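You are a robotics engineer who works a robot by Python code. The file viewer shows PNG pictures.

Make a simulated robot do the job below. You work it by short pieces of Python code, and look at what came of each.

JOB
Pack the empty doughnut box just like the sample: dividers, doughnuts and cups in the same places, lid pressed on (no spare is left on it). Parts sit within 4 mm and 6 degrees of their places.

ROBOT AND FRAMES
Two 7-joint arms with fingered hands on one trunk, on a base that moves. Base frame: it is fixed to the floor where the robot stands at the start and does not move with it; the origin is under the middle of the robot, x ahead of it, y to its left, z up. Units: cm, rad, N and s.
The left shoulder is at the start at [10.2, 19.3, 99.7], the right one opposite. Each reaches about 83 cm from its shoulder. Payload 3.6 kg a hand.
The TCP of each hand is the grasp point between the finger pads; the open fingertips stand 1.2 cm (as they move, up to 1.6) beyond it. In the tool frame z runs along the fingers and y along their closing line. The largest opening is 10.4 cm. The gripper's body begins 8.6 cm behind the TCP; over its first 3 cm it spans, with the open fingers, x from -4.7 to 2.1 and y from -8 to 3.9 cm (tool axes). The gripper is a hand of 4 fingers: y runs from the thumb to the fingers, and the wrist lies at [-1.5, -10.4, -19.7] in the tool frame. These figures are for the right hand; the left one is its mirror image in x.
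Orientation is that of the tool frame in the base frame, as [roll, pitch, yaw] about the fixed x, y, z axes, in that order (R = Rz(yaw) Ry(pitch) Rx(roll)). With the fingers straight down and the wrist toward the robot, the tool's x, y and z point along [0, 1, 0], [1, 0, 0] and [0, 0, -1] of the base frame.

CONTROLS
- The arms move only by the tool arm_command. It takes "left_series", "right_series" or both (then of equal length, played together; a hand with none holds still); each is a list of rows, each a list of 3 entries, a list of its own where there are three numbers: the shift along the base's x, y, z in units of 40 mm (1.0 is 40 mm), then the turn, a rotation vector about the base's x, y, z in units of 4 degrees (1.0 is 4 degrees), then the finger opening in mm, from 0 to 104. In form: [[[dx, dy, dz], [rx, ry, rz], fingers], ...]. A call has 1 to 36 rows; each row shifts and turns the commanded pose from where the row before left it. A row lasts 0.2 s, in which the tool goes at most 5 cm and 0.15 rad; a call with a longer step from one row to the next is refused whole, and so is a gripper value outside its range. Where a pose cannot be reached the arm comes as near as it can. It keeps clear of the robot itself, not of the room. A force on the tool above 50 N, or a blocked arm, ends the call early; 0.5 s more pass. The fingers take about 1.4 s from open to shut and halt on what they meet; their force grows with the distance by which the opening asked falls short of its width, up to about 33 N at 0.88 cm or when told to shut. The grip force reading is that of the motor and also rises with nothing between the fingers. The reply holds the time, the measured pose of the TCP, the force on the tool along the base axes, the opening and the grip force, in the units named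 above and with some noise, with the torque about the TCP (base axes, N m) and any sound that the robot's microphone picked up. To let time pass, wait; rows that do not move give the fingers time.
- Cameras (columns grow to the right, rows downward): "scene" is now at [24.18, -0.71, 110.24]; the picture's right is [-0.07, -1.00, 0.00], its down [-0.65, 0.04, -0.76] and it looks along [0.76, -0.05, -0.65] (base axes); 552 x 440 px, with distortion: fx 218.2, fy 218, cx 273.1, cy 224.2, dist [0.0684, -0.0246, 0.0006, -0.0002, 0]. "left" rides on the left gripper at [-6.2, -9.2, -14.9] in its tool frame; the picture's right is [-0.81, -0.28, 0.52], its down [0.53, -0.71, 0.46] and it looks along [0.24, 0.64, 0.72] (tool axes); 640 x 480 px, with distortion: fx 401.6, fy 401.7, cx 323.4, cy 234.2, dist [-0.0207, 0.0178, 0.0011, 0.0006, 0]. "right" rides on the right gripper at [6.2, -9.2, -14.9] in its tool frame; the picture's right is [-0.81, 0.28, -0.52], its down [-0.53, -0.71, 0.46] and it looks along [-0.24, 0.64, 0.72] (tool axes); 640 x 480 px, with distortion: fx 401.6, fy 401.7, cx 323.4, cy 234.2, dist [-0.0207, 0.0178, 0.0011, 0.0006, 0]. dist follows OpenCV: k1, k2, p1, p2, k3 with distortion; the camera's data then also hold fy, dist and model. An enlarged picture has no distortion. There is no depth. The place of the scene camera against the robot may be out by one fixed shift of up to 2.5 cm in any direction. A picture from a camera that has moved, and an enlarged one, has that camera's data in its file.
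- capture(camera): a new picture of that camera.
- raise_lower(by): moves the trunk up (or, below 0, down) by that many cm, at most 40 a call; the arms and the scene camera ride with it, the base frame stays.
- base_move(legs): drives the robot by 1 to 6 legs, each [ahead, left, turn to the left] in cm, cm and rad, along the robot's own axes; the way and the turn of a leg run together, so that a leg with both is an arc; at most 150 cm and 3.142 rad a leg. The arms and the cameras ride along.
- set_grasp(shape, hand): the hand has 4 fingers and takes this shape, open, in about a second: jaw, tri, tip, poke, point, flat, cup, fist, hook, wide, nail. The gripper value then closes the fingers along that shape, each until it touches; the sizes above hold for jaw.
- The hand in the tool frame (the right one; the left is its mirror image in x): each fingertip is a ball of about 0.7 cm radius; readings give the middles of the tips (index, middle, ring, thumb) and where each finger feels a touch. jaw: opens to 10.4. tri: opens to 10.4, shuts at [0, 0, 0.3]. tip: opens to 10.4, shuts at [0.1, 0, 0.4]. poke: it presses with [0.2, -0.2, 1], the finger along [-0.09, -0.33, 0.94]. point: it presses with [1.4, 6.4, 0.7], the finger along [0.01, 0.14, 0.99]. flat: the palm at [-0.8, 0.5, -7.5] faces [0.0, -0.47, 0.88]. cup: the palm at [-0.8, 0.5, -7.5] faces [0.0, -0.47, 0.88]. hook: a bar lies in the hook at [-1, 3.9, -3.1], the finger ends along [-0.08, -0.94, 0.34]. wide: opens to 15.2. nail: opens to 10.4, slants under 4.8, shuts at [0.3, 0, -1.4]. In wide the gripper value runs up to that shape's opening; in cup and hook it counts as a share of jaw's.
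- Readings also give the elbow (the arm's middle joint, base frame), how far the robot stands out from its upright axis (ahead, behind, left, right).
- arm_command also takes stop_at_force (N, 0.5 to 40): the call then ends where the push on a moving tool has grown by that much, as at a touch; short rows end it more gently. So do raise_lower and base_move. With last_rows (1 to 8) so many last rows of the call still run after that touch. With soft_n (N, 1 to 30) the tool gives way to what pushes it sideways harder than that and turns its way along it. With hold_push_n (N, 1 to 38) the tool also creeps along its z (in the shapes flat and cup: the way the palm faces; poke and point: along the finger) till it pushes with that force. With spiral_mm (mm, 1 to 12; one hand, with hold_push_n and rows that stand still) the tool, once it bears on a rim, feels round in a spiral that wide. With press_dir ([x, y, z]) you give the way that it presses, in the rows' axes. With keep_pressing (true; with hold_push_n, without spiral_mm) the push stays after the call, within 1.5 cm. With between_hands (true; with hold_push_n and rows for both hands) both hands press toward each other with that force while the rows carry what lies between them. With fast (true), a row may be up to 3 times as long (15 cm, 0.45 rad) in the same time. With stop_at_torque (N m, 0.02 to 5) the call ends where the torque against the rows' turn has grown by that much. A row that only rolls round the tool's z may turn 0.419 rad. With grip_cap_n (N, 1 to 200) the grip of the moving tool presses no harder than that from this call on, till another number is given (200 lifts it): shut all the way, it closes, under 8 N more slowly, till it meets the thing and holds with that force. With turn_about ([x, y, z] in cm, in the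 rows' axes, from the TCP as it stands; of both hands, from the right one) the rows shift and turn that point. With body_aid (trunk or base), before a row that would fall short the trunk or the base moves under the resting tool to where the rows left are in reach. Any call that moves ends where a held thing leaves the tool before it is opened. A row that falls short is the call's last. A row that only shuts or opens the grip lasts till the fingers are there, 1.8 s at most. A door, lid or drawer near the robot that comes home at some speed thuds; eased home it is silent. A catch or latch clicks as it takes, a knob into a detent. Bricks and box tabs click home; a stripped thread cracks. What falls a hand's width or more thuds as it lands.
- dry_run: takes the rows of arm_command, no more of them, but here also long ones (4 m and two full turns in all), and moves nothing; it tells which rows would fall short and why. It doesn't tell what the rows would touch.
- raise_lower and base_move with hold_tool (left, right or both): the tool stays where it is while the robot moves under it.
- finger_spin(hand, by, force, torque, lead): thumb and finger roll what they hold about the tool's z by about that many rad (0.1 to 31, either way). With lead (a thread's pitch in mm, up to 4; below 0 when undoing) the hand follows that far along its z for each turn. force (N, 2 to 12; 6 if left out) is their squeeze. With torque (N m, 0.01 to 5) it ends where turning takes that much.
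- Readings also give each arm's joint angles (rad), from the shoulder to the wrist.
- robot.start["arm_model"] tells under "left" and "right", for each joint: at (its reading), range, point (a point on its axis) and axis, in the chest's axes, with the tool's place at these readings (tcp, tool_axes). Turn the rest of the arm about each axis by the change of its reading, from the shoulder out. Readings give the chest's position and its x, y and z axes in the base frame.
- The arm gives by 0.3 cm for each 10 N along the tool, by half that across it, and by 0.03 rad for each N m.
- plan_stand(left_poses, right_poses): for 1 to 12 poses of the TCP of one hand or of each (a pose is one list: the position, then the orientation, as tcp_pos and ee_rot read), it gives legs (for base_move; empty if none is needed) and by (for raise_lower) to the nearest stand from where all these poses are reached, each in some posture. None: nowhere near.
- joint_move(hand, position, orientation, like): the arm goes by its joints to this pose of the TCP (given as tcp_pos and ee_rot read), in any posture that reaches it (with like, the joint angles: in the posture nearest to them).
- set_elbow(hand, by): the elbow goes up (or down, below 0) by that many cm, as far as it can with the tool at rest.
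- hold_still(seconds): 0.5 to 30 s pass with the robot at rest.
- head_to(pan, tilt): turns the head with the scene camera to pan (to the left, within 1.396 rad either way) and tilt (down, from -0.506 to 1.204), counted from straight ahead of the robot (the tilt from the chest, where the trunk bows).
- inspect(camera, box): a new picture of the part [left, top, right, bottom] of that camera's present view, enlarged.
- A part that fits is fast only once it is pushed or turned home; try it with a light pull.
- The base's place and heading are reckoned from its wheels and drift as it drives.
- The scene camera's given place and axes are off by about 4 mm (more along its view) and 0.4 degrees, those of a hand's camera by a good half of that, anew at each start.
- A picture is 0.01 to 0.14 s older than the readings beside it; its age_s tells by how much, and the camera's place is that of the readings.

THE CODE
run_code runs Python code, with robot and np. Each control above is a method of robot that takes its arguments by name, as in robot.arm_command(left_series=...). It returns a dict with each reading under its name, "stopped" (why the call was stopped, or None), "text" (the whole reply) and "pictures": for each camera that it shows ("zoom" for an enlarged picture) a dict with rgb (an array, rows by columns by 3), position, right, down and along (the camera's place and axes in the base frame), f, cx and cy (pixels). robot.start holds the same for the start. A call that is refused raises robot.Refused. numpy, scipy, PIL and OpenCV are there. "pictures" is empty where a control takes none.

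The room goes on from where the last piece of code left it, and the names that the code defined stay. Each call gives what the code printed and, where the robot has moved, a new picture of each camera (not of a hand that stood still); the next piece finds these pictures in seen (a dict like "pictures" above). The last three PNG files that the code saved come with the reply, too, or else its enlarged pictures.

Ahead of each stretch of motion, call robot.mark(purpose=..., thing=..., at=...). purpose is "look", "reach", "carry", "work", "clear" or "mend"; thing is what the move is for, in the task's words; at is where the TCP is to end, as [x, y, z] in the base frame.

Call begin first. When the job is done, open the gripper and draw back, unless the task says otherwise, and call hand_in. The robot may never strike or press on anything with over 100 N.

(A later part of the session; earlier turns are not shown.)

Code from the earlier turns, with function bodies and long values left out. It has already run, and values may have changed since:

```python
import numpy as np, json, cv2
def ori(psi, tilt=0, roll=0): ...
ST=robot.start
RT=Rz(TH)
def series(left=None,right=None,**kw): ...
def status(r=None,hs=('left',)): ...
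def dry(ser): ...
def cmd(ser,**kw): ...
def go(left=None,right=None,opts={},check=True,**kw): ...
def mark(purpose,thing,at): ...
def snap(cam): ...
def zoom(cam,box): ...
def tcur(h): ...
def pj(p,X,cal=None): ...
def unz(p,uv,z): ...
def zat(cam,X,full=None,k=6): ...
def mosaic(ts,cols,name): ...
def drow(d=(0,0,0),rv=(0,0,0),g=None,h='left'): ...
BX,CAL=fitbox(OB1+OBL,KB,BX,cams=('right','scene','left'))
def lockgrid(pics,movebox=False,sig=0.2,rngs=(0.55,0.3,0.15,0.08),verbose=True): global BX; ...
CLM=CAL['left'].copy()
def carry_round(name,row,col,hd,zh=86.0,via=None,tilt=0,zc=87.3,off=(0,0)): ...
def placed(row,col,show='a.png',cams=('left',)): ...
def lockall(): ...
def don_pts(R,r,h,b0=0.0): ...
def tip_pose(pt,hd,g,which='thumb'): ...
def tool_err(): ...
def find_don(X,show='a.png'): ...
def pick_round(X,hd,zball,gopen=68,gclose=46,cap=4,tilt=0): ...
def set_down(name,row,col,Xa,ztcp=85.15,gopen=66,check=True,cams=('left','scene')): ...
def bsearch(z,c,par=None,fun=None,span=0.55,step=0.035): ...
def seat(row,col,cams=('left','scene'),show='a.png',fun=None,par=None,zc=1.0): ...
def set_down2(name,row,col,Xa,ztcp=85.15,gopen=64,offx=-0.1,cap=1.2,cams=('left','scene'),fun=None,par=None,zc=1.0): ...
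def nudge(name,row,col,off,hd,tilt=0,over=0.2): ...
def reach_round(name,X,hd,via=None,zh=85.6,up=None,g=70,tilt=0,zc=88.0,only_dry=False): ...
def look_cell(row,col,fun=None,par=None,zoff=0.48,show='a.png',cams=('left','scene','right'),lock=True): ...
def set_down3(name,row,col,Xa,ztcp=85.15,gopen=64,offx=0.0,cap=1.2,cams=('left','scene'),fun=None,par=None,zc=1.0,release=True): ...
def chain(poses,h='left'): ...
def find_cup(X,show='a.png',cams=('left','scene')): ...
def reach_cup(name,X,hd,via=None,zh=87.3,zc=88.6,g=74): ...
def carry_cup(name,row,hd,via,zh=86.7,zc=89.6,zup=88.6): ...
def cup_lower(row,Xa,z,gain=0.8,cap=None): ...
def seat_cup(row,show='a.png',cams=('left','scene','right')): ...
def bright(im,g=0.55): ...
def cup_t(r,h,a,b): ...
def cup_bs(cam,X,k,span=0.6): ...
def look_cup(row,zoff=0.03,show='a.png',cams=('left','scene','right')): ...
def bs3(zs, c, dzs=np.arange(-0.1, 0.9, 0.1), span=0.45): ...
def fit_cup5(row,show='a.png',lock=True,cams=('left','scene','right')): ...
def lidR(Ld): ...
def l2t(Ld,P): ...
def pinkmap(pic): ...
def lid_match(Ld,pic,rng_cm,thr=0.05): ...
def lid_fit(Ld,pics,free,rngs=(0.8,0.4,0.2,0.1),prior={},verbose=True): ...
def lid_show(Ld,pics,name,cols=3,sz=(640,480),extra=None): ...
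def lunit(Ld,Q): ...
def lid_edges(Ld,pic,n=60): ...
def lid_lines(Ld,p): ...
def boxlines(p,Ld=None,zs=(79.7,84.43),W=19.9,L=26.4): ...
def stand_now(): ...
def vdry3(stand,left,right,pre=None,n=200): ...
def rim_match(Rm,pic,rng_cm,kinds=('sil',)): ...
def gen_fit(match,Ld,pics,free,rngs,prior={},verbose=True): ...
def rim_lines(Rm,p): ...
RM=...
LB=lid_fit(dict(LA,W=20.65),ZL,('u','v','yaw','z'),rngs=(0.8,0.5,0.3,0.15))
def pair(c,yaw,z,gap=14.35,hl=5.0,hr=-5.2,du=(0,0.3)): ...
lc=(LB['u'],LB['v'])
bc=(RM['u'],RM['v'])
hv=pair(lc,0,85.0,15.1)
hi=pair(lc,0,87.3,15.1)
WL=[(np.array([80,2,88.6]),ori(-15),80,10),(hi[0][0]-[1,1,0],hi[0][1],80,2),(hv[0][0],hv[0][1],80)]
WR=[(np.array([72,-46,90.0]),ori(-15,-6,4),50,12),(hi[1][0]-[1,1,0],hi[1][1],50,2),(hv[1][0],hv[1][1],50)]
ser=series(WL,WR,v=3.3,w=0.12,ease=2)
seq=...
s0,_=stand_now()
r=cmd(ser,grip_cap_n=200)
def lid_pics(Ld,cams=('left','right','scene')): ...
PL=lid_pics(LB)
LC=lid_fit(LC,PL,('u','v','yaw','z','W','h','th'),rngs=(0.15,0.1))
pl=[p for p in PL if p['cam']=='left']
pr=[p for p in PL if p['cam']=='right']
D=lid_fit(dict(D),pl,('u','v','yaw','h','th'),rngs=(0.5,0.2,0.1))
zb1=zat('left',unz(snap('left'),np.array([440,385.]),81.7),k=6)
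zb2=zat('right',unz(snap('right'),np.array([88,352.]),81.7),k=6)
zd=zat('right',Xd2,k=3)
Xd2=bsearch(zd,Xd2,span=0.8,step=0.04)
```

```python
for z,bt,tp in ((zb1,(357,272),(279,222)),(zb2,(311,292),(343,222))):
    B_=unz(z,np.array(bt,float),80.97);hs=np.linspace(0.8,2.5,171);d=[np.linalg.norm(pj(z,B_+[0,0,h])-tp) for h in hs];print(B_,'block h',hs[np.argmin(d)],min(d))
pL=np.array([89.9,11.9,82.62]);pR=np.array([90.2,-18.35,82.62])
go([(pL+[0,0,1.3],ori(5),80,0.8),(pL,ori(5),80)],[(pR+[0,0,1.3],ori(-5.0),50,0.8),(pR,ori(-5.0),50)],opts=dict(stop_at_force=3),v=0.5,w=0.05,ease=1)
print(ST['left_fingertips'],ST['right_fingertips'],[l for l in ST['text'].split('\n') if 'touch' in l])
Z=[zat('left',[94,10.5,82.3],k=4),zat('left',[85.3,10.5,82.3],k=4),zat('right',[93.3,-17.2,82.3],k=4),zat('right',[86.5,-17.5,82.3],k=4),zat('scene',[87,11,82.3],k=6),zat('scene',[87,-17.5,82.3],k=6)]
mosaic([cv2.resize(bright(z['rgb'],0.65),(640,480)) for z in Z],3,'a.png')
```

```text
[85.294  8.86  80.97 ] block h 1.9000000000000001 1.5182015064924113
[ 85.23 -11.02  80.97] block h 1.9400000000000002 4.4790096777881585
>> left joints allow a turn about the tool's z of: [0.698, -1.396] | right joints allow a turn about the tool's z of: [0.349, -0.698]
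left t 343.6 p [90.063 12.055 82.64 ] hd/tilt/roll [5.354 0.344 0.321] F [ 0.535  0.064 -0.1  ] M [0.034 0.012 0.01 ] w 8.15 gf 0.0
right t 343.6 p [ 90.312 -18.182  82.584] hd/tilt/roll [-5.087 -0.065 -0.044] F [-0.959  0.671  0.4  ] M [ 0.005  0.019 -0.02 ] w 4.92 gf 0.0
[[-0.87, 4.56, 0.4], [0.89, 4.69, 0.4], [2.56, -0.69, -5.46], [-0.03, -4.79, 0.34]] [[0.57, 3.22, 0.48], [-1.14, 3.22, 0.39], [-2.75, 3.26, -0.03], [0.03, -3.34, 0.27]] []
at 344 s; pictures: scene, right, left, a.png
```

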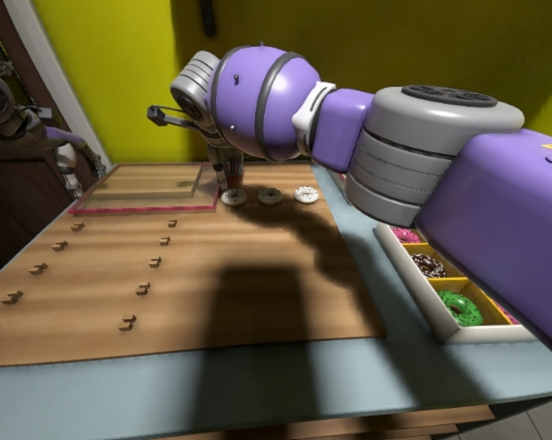

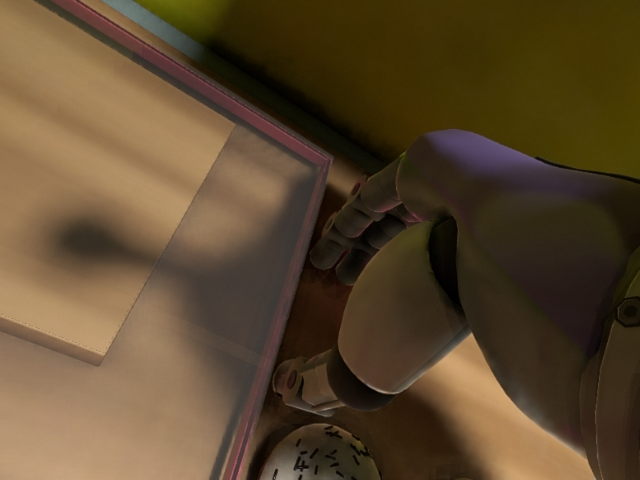

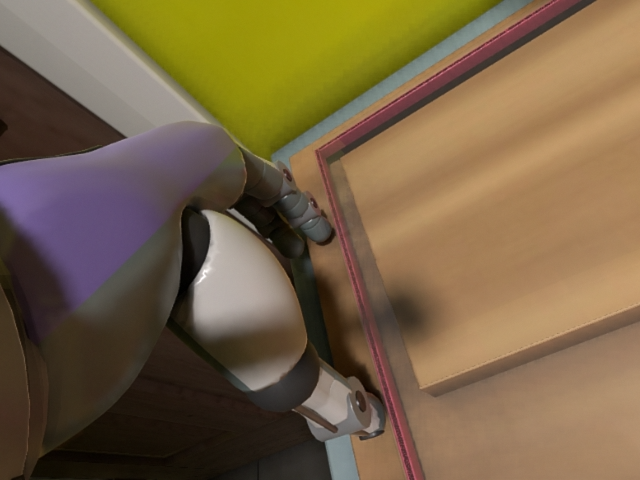

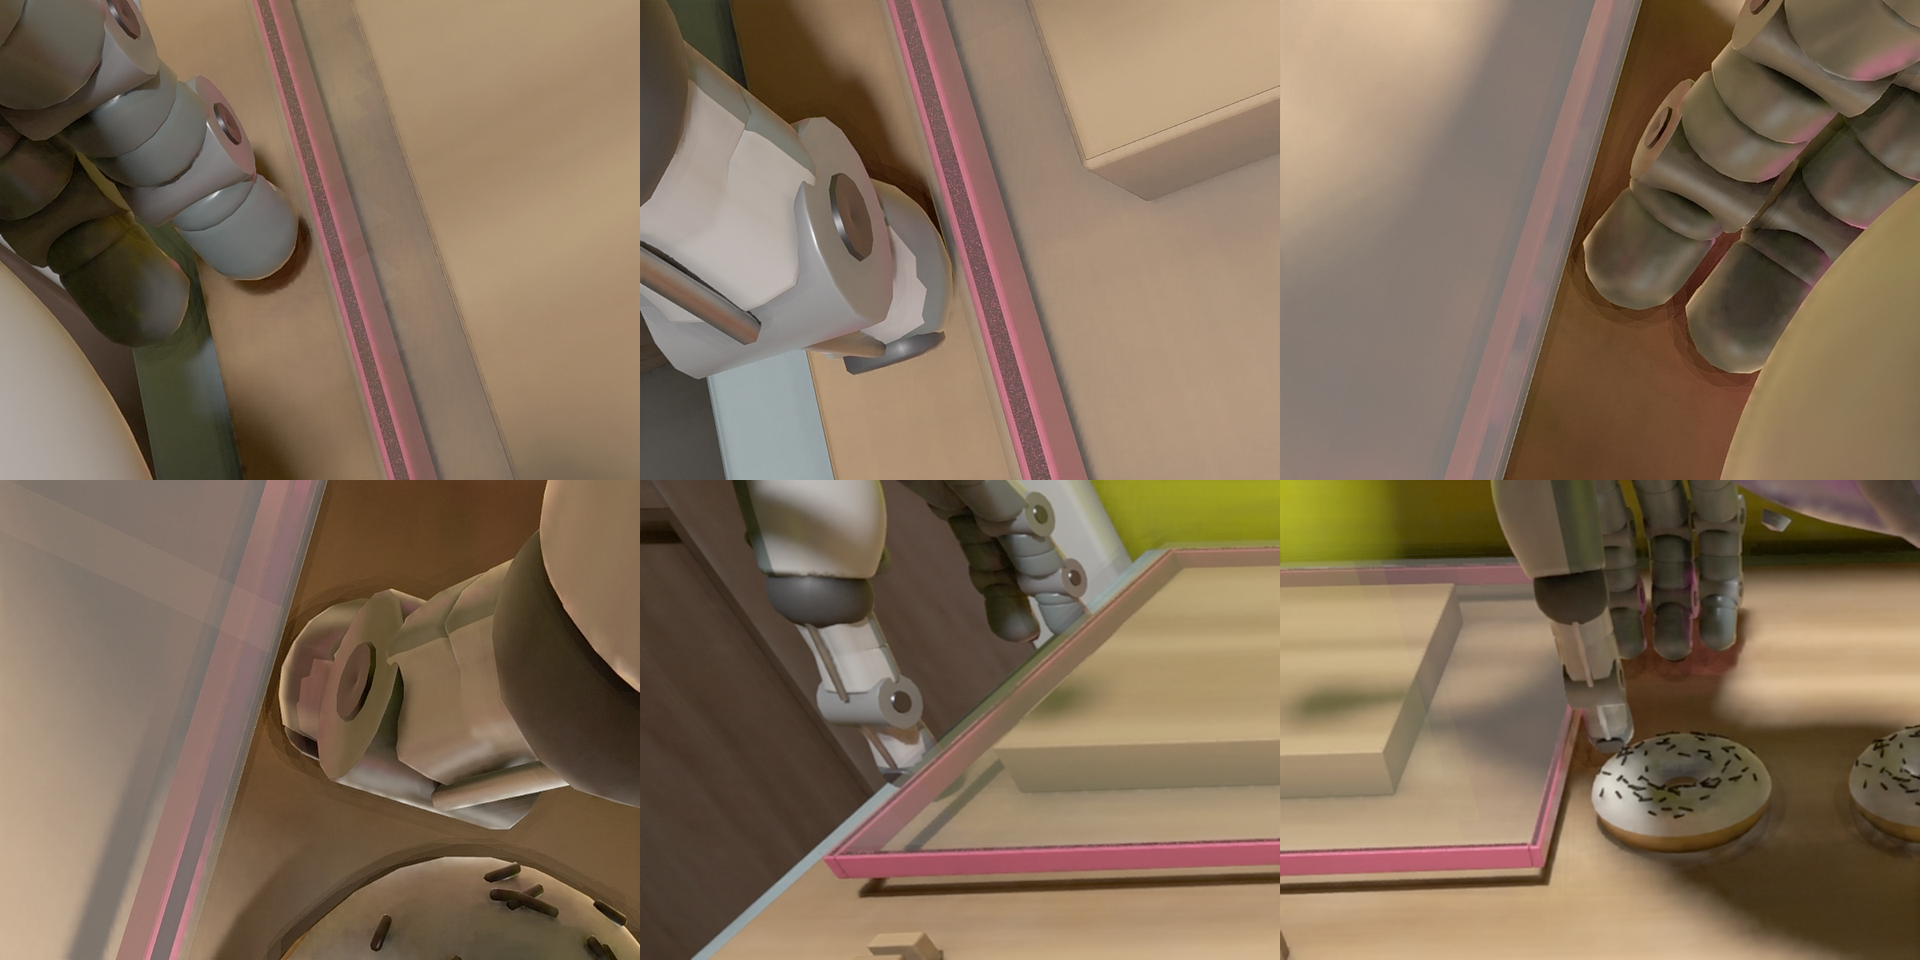

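```python
r=cmd({'left_series':[drow((0,-0.2,0.18))]*2,'right_series':[drow((0,0.06,0.21),h='right')]*2},stop_at_force=3);status(r,('left','right'))
def mid_rel():
    pl_,_=tcur('left');pr_,_=tcur('right');return [float(a) for a in RT@((pl_-pr_)/2)]
r=cmd({'left_series':[drow()]*5,'right_series':[drow(h='right')]*5},hold_push_n=6,between_hands=True,turn_about=mid_rel());status(r,('left','right'))
print(r['text'])
```

```text
>> left joints allow a turn about the tool's z of: [0.698, -1.396] | right joints allow a turn about the tool's z of: [0.349, -0.698]
left t 344.9 p [89.795 11.563 82.932] hd/tilt/roll [5.342 0.243 0.306] F [-0.071  0.122  0.4  ] M [ 0.039 -0.01  -0.01 ] w 8.15 gf 0.0
right t 344.9 p [ 90.245 -17.957  83.079] hd/tilt/roll [-5.204  0.011  0.025] F [ 0.386 -0.104 -0.2  ] M [-0.012 -0.007  0.   ] w 4.92 gf 0.0
>> left joints allow a turn about the tool's z of: [0.698, -1.396] | right joints allow a turn about the tool's z of: [0.175, -0.698]
left t 346.4 p [89.891 11.409 82.905] hd/tilt/roll [5.544 0.401 0.465] F [ 0.033  6.306 -0.9  ] M [ 0.05  -0.045  0.   ] w 7.59 gf 0.2
right t 346.4 p [ 90.21  -17.606  82.927] hd/tilt/roll [-5.332 -0.098 -0.298] F [-0.271 -6.035  0.8  ] M [ 0.014 -0.024  0.   ] w 4.93 gf 0.0
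time: 346.4
left_tcp_pos: [83.91, 34.04, 82.84]
left_ee_rot: [3.138, -0.007, 1.929]
left_wrist_force: [-1.6, 6.1, -0.9]
left_mean force: [-1.0, 3.79, -0.17]
left_moment: [0.06, -0.03, 0.0]
left_grip_width: 7.59
left_finger_force: 0.2
left_shape: tri
left_fingertips: [[-0.76, 4.76, 0.35], [0.89, 4.69, 0.4], [2.56, -0.69, -5.46], [0.23, -4.8, 0.21]]
left_touch: [[-1.38, 4.66, 0.11], -, -, [-0.5, -4.86, 0.06]]
left_joint angles: [2.377, 0.894, -1.756, 1.138, 1.422, -0.941, 0.428]
left_elbow: [44.65, 28.19, 102.96]
right_tcp_pos: [91.72, 6.37, 83.05]
right_ee_rot: [-3.14, 0.0, 1.741]
right_wrist_force: [1.3, -5.9, 0.8]
right_mean force: [0.69, -4.0, 0.39]
right_moment: [0.02, -0.02, 0.0]
right_grip_width: 4.93
right_finger_force: 0.0
right_shape: jaw
right_fingertips: [[0.57, 3.22, 0.48], [-1.14, 3.22, 0.39], [-2.75, 3.26, -0.03], [-0.07, -3.3, 0.31]]
right_touch: [[1.11, 3.12, 0.25], -, -, [0.51, -3.41, 0.14]]
right_joint angles: [2.25, -0.143, -1.496, 0.73, -2.154, 1.272, -2.121]
right_elbow: [66.77, -21.49, 101.07]
left joints allow a turn about the tool's z of: [0.698, -1.396]
right joints allow a turn about the tool's z of: [0.175, -0.698]
trunk travel left (down, up): [-22.9, 30.7]
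robot x, y, heading: [24.46, -20.15, 0.247]
stands out: [78.3, 29.4, 49.2, 26.0]
chest position: [32.64, -18.1, 101.51]
chest axes: [[0.7651, 0.1972, -0.6129], [-0.2496, 0.9683, 0.0], [0.5935, 0.153, 0.7902]]
head pan, tilt: [-0.068, 0.707]
at 346 s; pictures: scene, right, left
```

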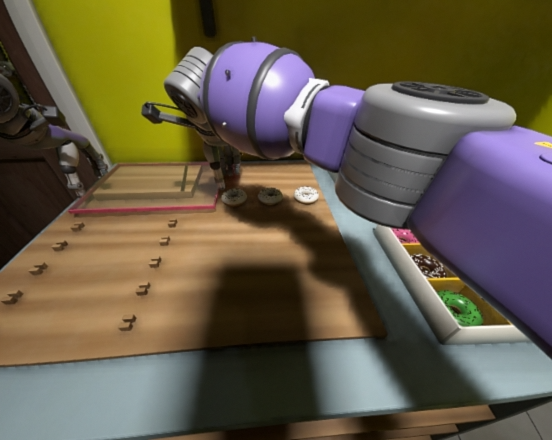

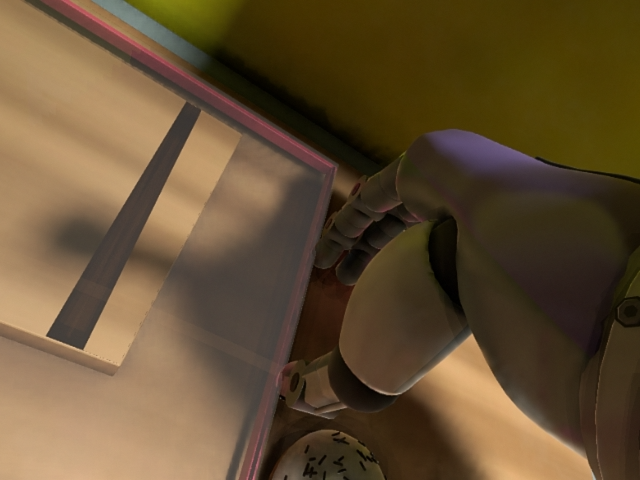

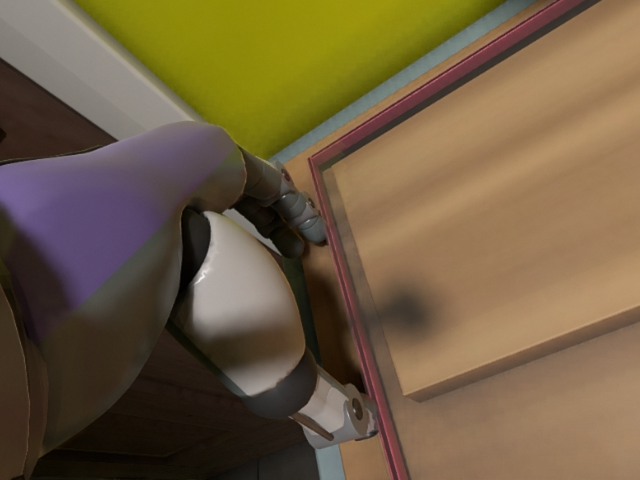

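```python
def both(steps,F=8,**kw):
    rows=[(np.array(s[0],float),np.array(s[1],float)) if isinstance(s,tuple) and len(s)==2 else (np.array(s,float),np.zeros(3)) for s in steps]
    ser={'left_series':[drow(d,rv) for d,rv in rows],'right_series':[drow(d,rv,h='right') for d,rv in rows]}
    r=cmd(ser,hold_push_n=F,between_hands=True,turn_about=mid_rel(),**kw);status(r,('left','right'));print([l for l in r['text'].split('\n') if 'touch' in l or 'mean' in l]);return r
mark('carry','lid',pair(bc,-1.2,84.4,14.5)[0][0])
r=both([[0,0,z] for z in (0.2,0.5,0.8,1.0,1.0,0.7,0.3)])
Lh=dict(u=89.35,v=-3.2,z=82.95+4.5,yaw=0.,W=20.5,dL=6.5,h=0.75,th=0.25,a=0.,b=0.,useot=1)
PL=lid_pics(Lh,('left','right'))
Lh=lid_fit(Lh,PL,('u','v','yaw'),rngs=(0.6,0.35,0.2,0.1))
lid_show(Lh,PL,'a.png',4,(480,360))
```

```text
>> left joints allow a turn about the tool's z of: [0.698, -1.396] | right joints allow a turn about the tool's z of: [0.175, -0.698]
left t 348.3 p [89.824 11.401 87.31 ] hd/tilt/roll [5.586 0.241 0.649] F [-0.615  8.136  0.6  ] M [ 0.041 -0.001 -0.08 ] w 7.88 gf 0.0
right t 348.3 p [ 90.475 -17.656  87.527] hd/tilt/roll [-5.082  0.038 -0.375] F [ 0.151 -8.323 -1.2  ] M [-0.039 -0.031  0.2  ] w 4.93 gf 0.1
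['left_touch: [[-1.44, 4.7, 0.2], -, -, [-0.58, -4.91, 0.11]]', 'right_touch: [[1.21, 3.21, 0.29], -, -, [0.51, -3.44, 0.18]]']
{'u': 89.238, 'v': -3.38, 'z': 87.45, 'yaw': 0.175, 'W': 20.5, 'dL': 6.5, 'h': 0.75, 'th': 0.25, 'a': 0.0, 'b': 0.0, 'useot': 1.0} n [62, 53, 59, 34, 28, 55, 5] in<.04 0.86
at 348 s; pictures: scene, right, left, a.png
```

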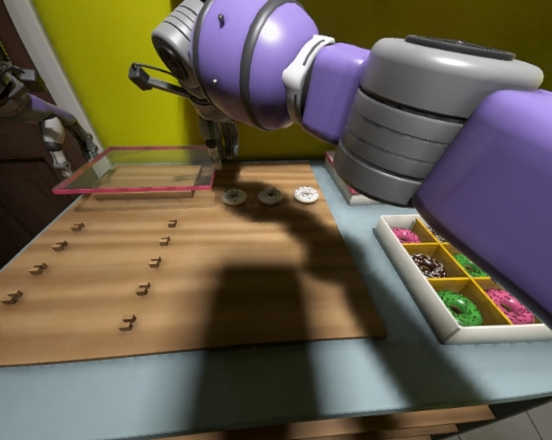

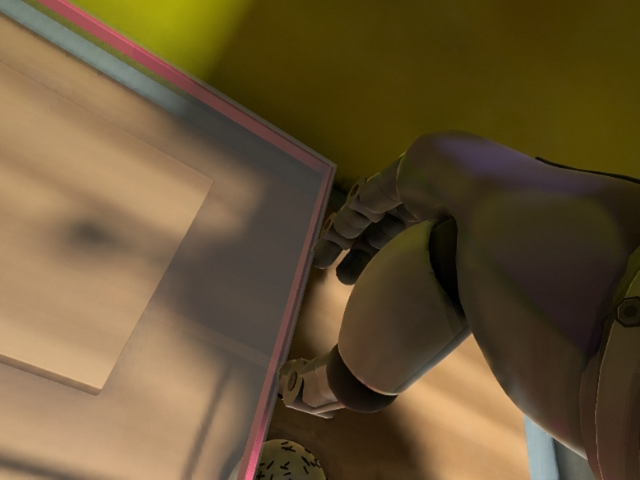

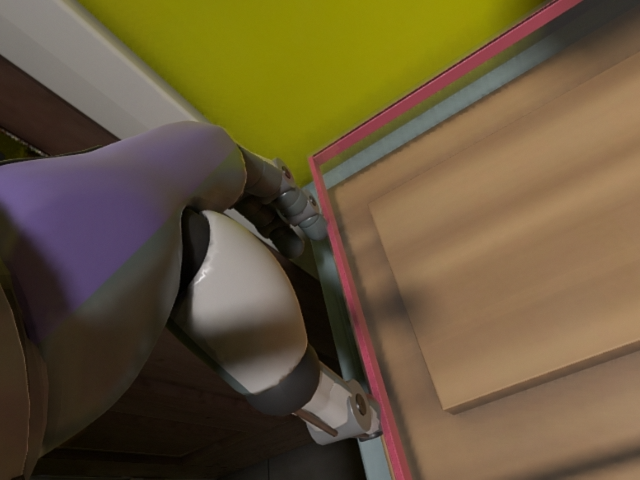

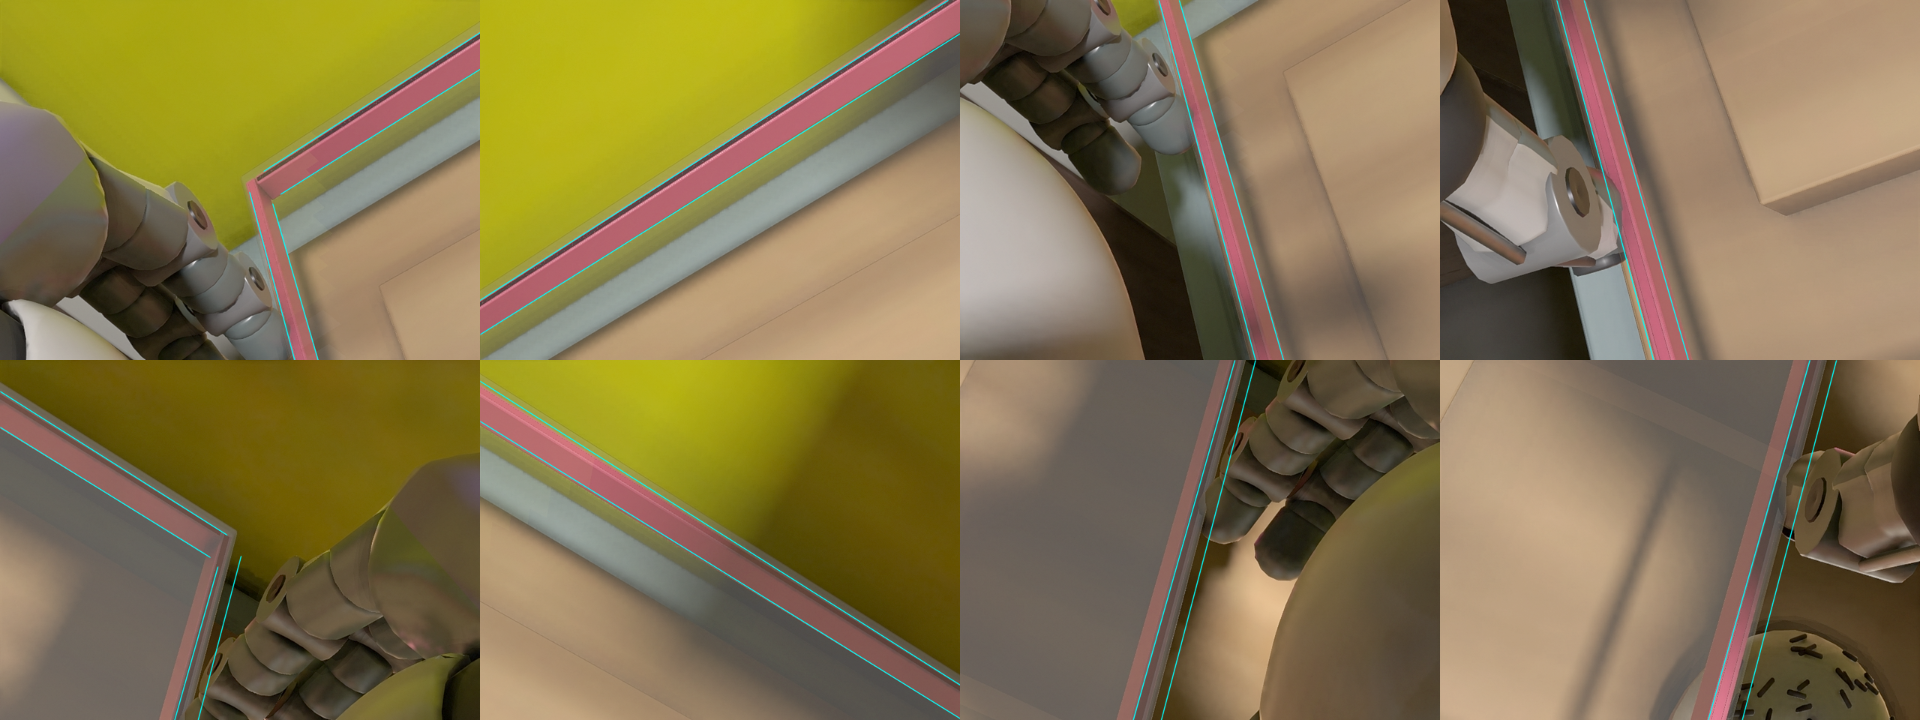

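```python
D=np.array([RM['u']-89.25,RM['v']+3.22,0]);dyaw=RM['yaw']-0.15;print(D,dyaw)
N=30;k=np.arange(N)+0.5;sp=np.sin(np.pi/2*np.minimum(1,np.minimum(k,N-k)/6))**1.0;sp/=sp.sum();print((sp*np.linalg.norm(D)).round(2))
steps=[(D*s,np.array([0,0,dyaw*s])) for s in sp]
ser={'left_series':[drow(d,rv) for d,rv in steps],'right_series':[drow(d,rv,h='right') for d,rv in steps]}
ser2={k_:v+[drow((0,0,-3.2),h=k_.split('_')[0])] for k_,v in ser.items()}
t=dry(ser2);print(t);assert 'every row is in reach' in t
r=both(steps)
```

```text
[-27.79  -56.897   0.   ] -1.376281849189218
[0.32 0.94 1.5  1.96 2.28 2.45 2.47 2.47 2.47 2.47 2.47 2.47 2.47 2.47 2.47 2.47 2.47 2.47 2.47 2.47 2.47 2.47 2.47 2.47 2.45 2.28 1.96 1.5  0.94 0.32]
every row is in reach
>> left joints allow a turn about the tool's z of: [2.443, 0.0] | right joints allow a turn about the tool's z of: [1.222, -0.175]
left t 354.8 p [ 62.571 -50.475  87.413] hd/tilt/roll [ 3.852 -0.075  0.138] F [ 0.985 -0.574 -0.4  ] M [-0.022 -0.004 -0.04 ] w 7.89 gf 0.1
right t 354.8 p [ 62.186 -69.564  87.59 ] hd/tilt/roll [-6.489 -0.048  0.208] F [-0.476  0.542 -0.1  ] M [ 0.049  0.028 -0.01 ] w 5.03 gf 0.1
[]
at 355 s; pictures: scene, right, left
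```

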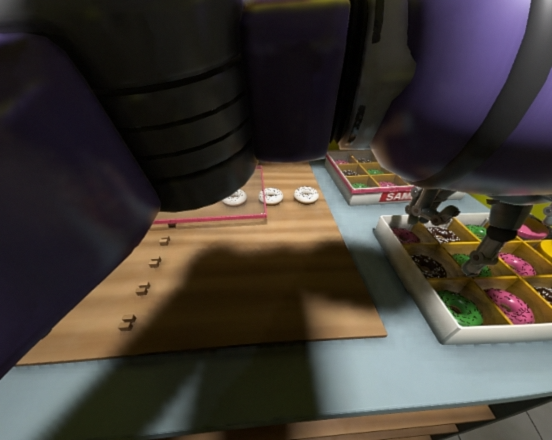

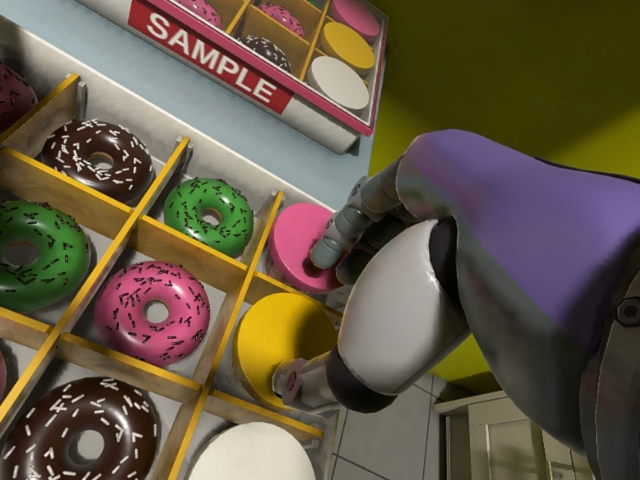

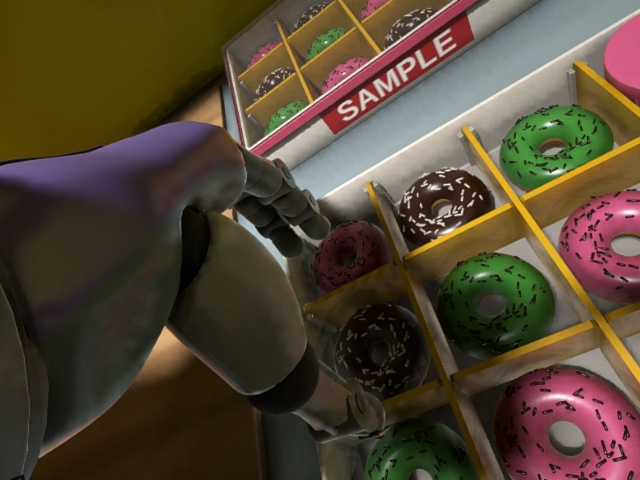

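```python
print(r['text'])
z1=zoom('scene',[140,140,330,290]);z2=zoom('scene',[205,155,297,229])
mosaic([cv2.resize(bright(z['rgb'],0.7),(900,720)) for z in (z1,z2)],2,'a.png')
```

```text
time: 354.8
left_tcp_pos: [73.3, -32.78, 87.5]
left_ee_rot: [-3.14, -0.003, 1.899]
left_wrist_force: [1.1, -0.3, -0.4]
left_moment: [-0.02, -0.01, -0.04]
left_grip_width: 7.89
left_finger_force: 0.1
left_shape: tri
left_fingertips: [[-0.89, 4.7, 0.41], [0.89, 4.69, 0.4], [2.45, -0.72, -5.72], [-0.02, -4.73, 0.35]]
left_joint angles: [2.431, -0.382, -1.504, 1.405, 1.131, -1.77, 1.801]
left_elbow: [59.4, -5.7, 105.68]
right_tcp_pos: [78.09, -51.07, 87.45]
right_ee_rot: [-3.14, -0.004, 1.719]
right_wrist_force: [-0.6, 0.4, -0.1]
right_moment: [0.04, 0.04, -0.01]
right_grip_width: 5.03
right_finger_force: 0.1
right_shape: jaw
right_fingertips: [[0.7, 3.21, 0.41], [-1.14, 3.22, 0.39], [-2.75, 3.26, -0.03], [0.01, -3.3, 0.27]]
right_joint angles: [2.182, 1.792, -1.29, 2.108, -1.714, 1.182, -2.679]
right_elbow: [42.99, -67.32, 101.4]
left joints allow a turn about the tool's z of: [2.443, 0.0]
right joints allow a turn about the tool's z of: [1.222, -0.175]
trunk travel left (down, up): [-22.9, 30.7]
robot x, y, heading: [24.46, -20.15, 0.247]
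stands out: [51.4, 29.4, 26.2, 56.5]
chest position: [32.65, -18.1, 101.51]
chest axes: [[0.7651, 0.1972, -0.6129], [-0.2496, 0.9683, 0.0], [0.5935, 0.153, 0.7901]]
head pan, tilt: [-0.068, 0.707]
at 355 s; pictures: a.png
```

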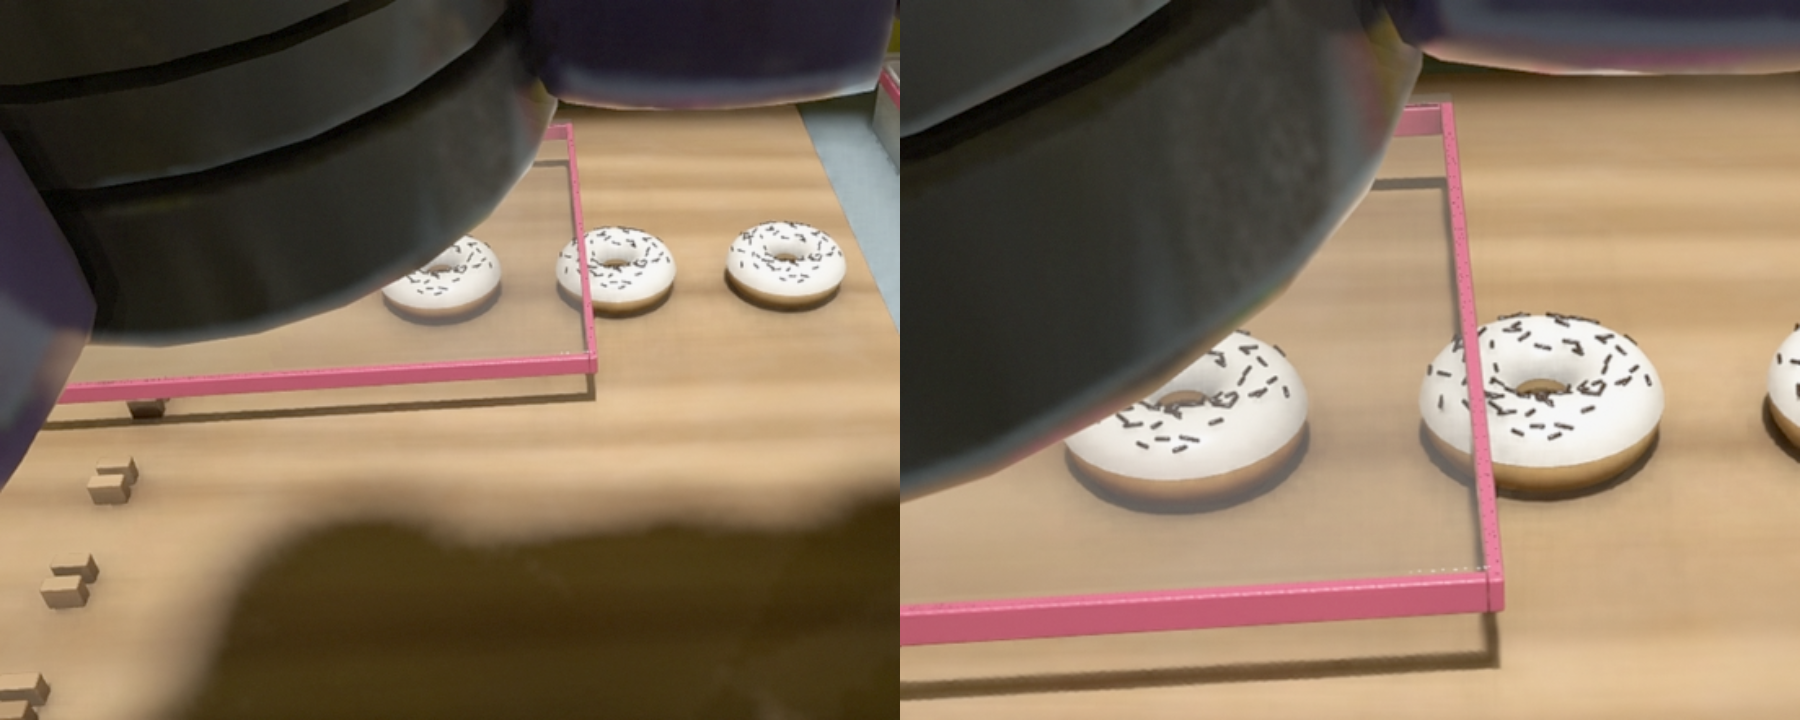

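```python
H_,W_=z1['rgb'].shape[:2]
nr=unz(z2,np.array([(1503-900)*W_/900,608*H_/720]),83.0);fr=unz(z2,np.array([(1452-900)*W_/900,103*H_/720]),83.75);nl=unz(z1,np.array([62*W_/900,403*H_/720]),83.0)
print(nr,fr,nl)
for X0 in ([82.7,-20.5],[82.7,-28.3],[82.5,-36.5]):
    X0=np.array([*X0,81.97]);print(bsearch(zat('scene',X0,k=6),X0,span=1.0,step=0.05))
def gpair(c,yaw,z,gap=14.5,dl=-5.2,dr=-3.2,hl=6.5,hr=-3.0):
    e=np.array([-np.sin(np.radians(yaw)),np.cos(np.radians(yaw)),0]);f=np.array([e[1],-e[0],0]);c=np.array([c[0],c[1],z])
    return (c+gap*e+dl*f,ori(yaw+hl)),(c-gap*e+dr*f,ori(yaw+hr))
l2=(86,-14)
seq=[gpair(l2,1,87.5,15),gpair(l2,1,83.8),gpair(l2,1,87),gpair((78,-29),0,87),gpair((70,-45),-1,87),gpair(bc,-1.2,87),gpair(bc,-1.2,84.3),pair(bc,-1.2,87,13),pair(bc,-1.2,85.8,12.5)]
for su in (18.45,14,10):
  for sv in (-25.44,-30,-35,-40):
    print(su,sv,vdry3((su,sv),[a[0] for a in seq],[a[1] for a in seq],n=130))
```

```text
[ 74.075 -27.29   83.   ] [ 94.403 -26.991  83.75 ] [73.411 -7.28  83.   ]
[ 82.65 -20.6   81.97]
[ 82.65 -28.55  81.97]
[ 82.8  -36.45  81.97]
18.45 -25.44 every row is in reach
18.45 -30 every row is in reach
18.45 -35 every row is in reach
18.45 -40 every row is in reach
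14 -25.44 every row is in reach
14 -30 every row is in reach
14 -35 every row is in reach
14 -40 every row is in reach
10 -25.44 every row is in reach
10 -30 every row is in reach
10 -35 every row is in reach
10 -40 right hand would fall short: row 1, 2, 3 (row 1: the arm is stretched; short by 0.5 cm and 0.0 rad; the last pose is in reach with
at 355 s; pictures: scene, 2942_zoom.png, 2944_zoom.png, 2946_zoom.png
```

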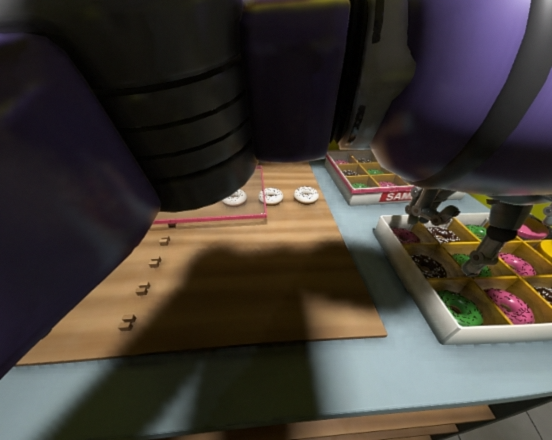

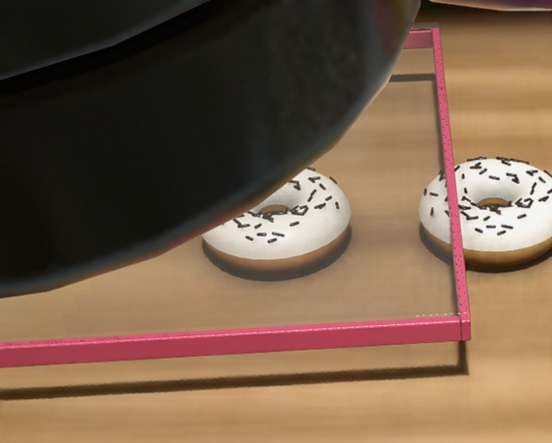

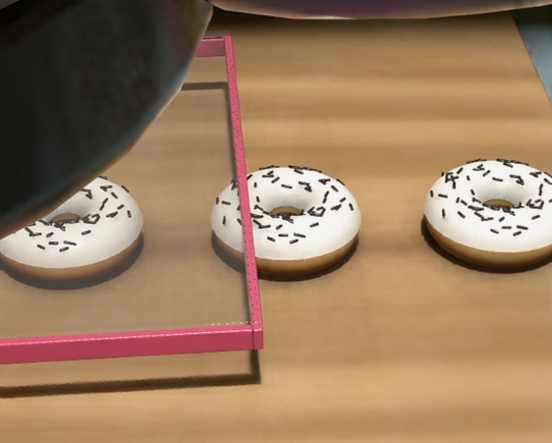

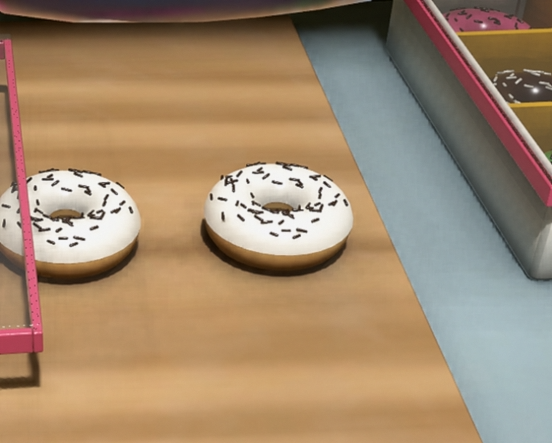

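```python
CALbak={k:v.copy() for k,v in CAL.items()}
lockgrid([zoom('left',[300,60,630,308]),zoom('left',[305,230,635,478])],sig=0.2);lockgrid([zoom('right',[0,60,330,308]),zoom('right',[0,230,330,478])],sig=0.2)
CALBOX={k:v.copy() for k,v in CAL.items()}
l2=(84.6,-13.6);y2=1.4
hv=gpair(l2,y2,86.1,15.0,dl=-5.0,dr=-2.4,hl=7.8,hr=-4.3);hi=gpair(l2,y2,87.6,15.0,dl=-5.0,dr=-2.4,hl=7.8,hr=-4.3);print(hv[0][0],hv[1][0])
mark('mend','lid',hv[0][0]-[0,0,2.3])
go([(np.array([72,-22,87.8]),ori(6),66,12),(hi[0][0]-[0.5,1.5,0],hi[0][1],55,1.5),(hv[0][0],hv[0][1],55)],[(np.array([73,-50,87.8]),ori(-5),75,12),(hi[1][0]-[0.5,1.5,0],hi[1][1],95,1.5),(hv[1][0],hv[1][1],95)],v=3.3,w=0.12,ease=2)
print(ST['left_fingertips'],ST['right_fingertips'])
L2=dict(u=l2[0],v=l2[1],z=83.75,yaw=y2,W=20.4,dL=6.5,h=0.75,th=0.25,a=0.,b=0.,useot=1)
PL=lid_pics(L2,('left','right'));pl=[p for p in PL if p['cam']=='left'];pr=[p for p in PL if p['cam']=='right']
for P in (pl,pr):
    D=lid_fit(L2,P,('u','v','yaw'),rngs=(1.0,0.6,0.35,0.2,0.1));print('  edges',lunit(D,[[-0.5,1,0],[-0.25,-1,0],[1,0,0]]))
L2=lid_fit(D,PL,('u','v','yaw','W'),rngs=(0.6,0.35,0.2,0.1))
lid_show(L2,PL,'a.png',4,(480,360))
```

```text
grid left n 205 in<0.04 1.00 cal [ 0.091  0.521 -0.055 -0.146 -0.1    0.251]
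grid right n 197 in<0.04 1.00 cal [-0.201  0.072 -0.272  0.026 -0.067  0.135]
[79.235  1.273 86.1  ] [ 82.567 -28.654  86.1  ]
>> left joints allow a turn about the tool's z of: [2.269, -2.443] | right joints allow a turn about the tool's z of: [1.571, -0.698]
left t 359.1 p [79.096  1.248 86.295] hd/tilt/roll [ 9.199 -0.074  0.065] F [ 1.23  -0.433 -1.3  ] M [-0.029  0.008  0.   ] w 5.57 gf 0.1
right t 359.1 p [ 82.603 -28.581  86.2  ] hd/tilt/roll [-2.694 -0.132 -0.284] F [ 0.238 -0.271  0.6  ] M [0.   0.   0.02] w 9.23 gf 0.0
[[-0.93, 3.49, 0.36], [0.88, 3.55, 0.47], [2.51, -0.69, -5.52], [0.03, -3.6, 0.27]] [[0.64, 5.41, 0.32], [-1.03, 5.42, 0.41], [-2.72, 5.38, 0.08], [0.02, -5.61, 0.3]]
{'u': 84.015, 'v': -13.453, 'z': 83.75, 'yaw': 1.317, 'W': 20.4, 'dL': 6.5, 'h': 0.75, 'th': 0.25, 'a': 0.0, 'b': 0.0, 'useot': 1.0} n [75, 62, 81, 57] in<.04 0.89
  edges [[ 78.608  -0.123  83.75 ]
 [ 81.775 -26.958  83.75 ]
 [ 94.213 -13.218  83.75 ]]
{'u': 84.122, 'v': -13.693, 'z': 83.75, 'yaw': 1.81, 'W': 20.4, 'dL': 6.5, 'h': 0.75, 'th': 0.25, 'a': 0.0, 'b': 0.0, 'useot': 1.0} n [63, 65, 46, 15] in<.04 0.90
  edges [[ 78.6    -0.411  83.75 ]
 [ 81.998 -27.217  83.75 ]
 [ 94.317 -13.371  83.75 ]]
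{'u': 83.99, 'v': -13.584, 'z': 83.75, 'yaw': 1.842, 'W': 20.632, 'dL': 6.5, 'h': 0.75, 'th': 0.25, 'a': 0.0, 'b': 0.0, 'useot': 1.0} n [74, 61, 82, 58, 62, 64, 42, 14] in<.04 0.77
at 359 s; pictures: scene, right, left, a.png
```

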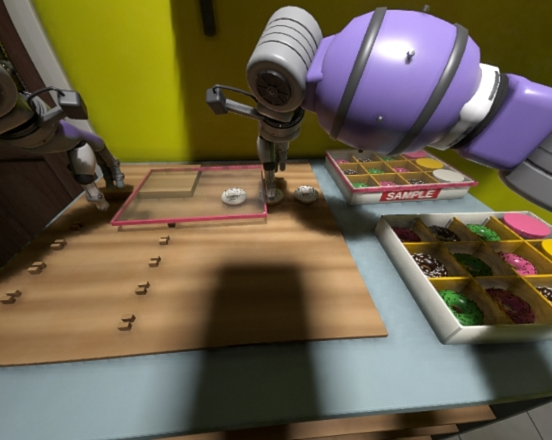

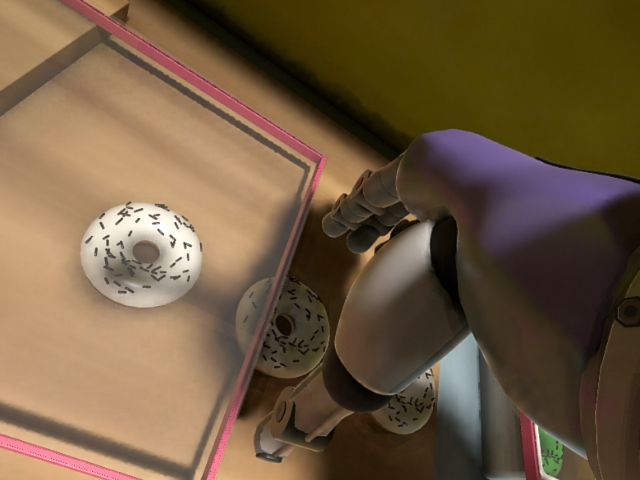

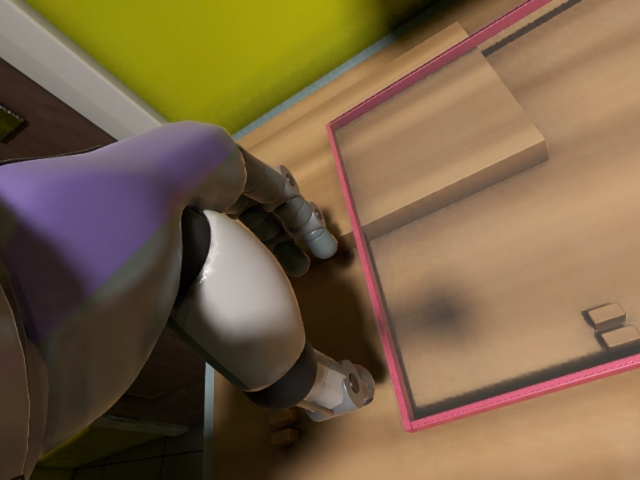

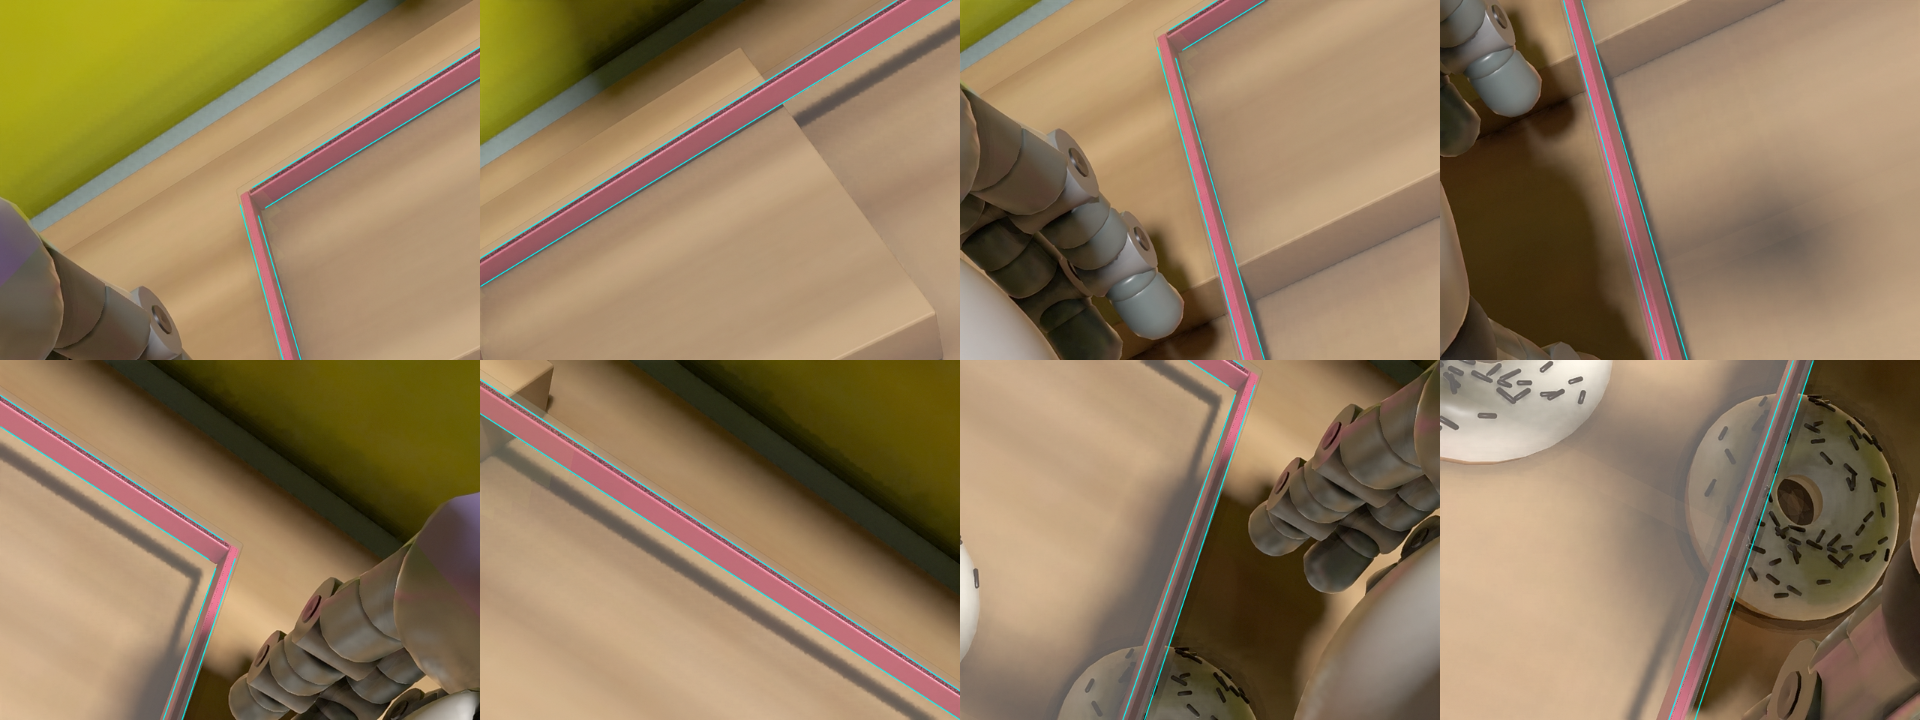

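```python
zn=[zat('left',lunit(L2,[-1,a,-1])[0],k=3) for a in (1,0.4)]+[zat('right',lunit(L2,[-1,-0.7,-1])[0],k=3)]
D=lid_fit(L2,pl+zn[:2],('u','v','yaw','W'),rngs=(0.5,0.3,0.2,0.1));D=lid_fit(L2,pr+zn[2:],('u','v','yaw','W'),rngs=(0.5,0.3,0.2,0.1))
fl=snap('left');print('block near-right bottom',unz(fl,np.array([549,161.]),80.97))
pL=np.array([79.8,1.6,83.7]);pR=np.array([82.6,-28.65,83.7])
go([(pL+[0,0,1.3],ori(9.2),62,0.8),(pL,ori(9.2),62)],[(pR+[0,0,1.3],ori(-2.7),95,0.8),(pR,ori(-2.7),95)],opts=dict(stop_at_force=3),v=0.5,w=0.05,ease=1)
print([l for l in ST['text'].split('\n') if 'touch' in l])
```

```text
{'u': 84.01, 'v': -13.443, 'z': 83.75, 'yaw': 1.252, 'W': 20.389, 'dL': 6.5, 'h': 0.75, 'th': 0.25, 'a': 0.0, 'b': 0.0, 'useot': 1.0} n [75, 62, 80, 57, 38, 18] in<.04 0.90
{'u': 84.077, 'v': -13.644, 'z': 83.75, 'yaw': 1.783, 'W': 20.494, 'dL': 6.5, 'h': 0.75, 'th': 0.25, 'a': 0.0, 'b': 0.0, 'useot': 1.0} n [63, 65, 44, 15, 9] in<.04 0.88
block near-right bottom [ 84.839 -10.774  80.97 ]
>> left joints allow a turn about the tool's z of: [2.269, -2.443] | right joints allow a turn about the tool's z of: [1.571, -0.698]
left t 361.0 p [79.89   1.472 83.361] hd/tilt/roll [9.229 0.402 0.059] F [-0.754 -0.109  0.2  ] M [-0.014  0.024 -0.04 ] w 6.11 gf 0.0
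right t 361.0 p [ 82.556 -28.753  83.535] hd/tilt/roll [-2.65   0.322  0.255] F [ 0.309 -0.393 -0.7  ] M [-0.01   0.003 -0.02 ] w 9.23 gf 0.1
[]
at 361 s; pictures: scene, right, left, 2984_zoom.png, 2986_zoom.png, 2988_zoom.png
```

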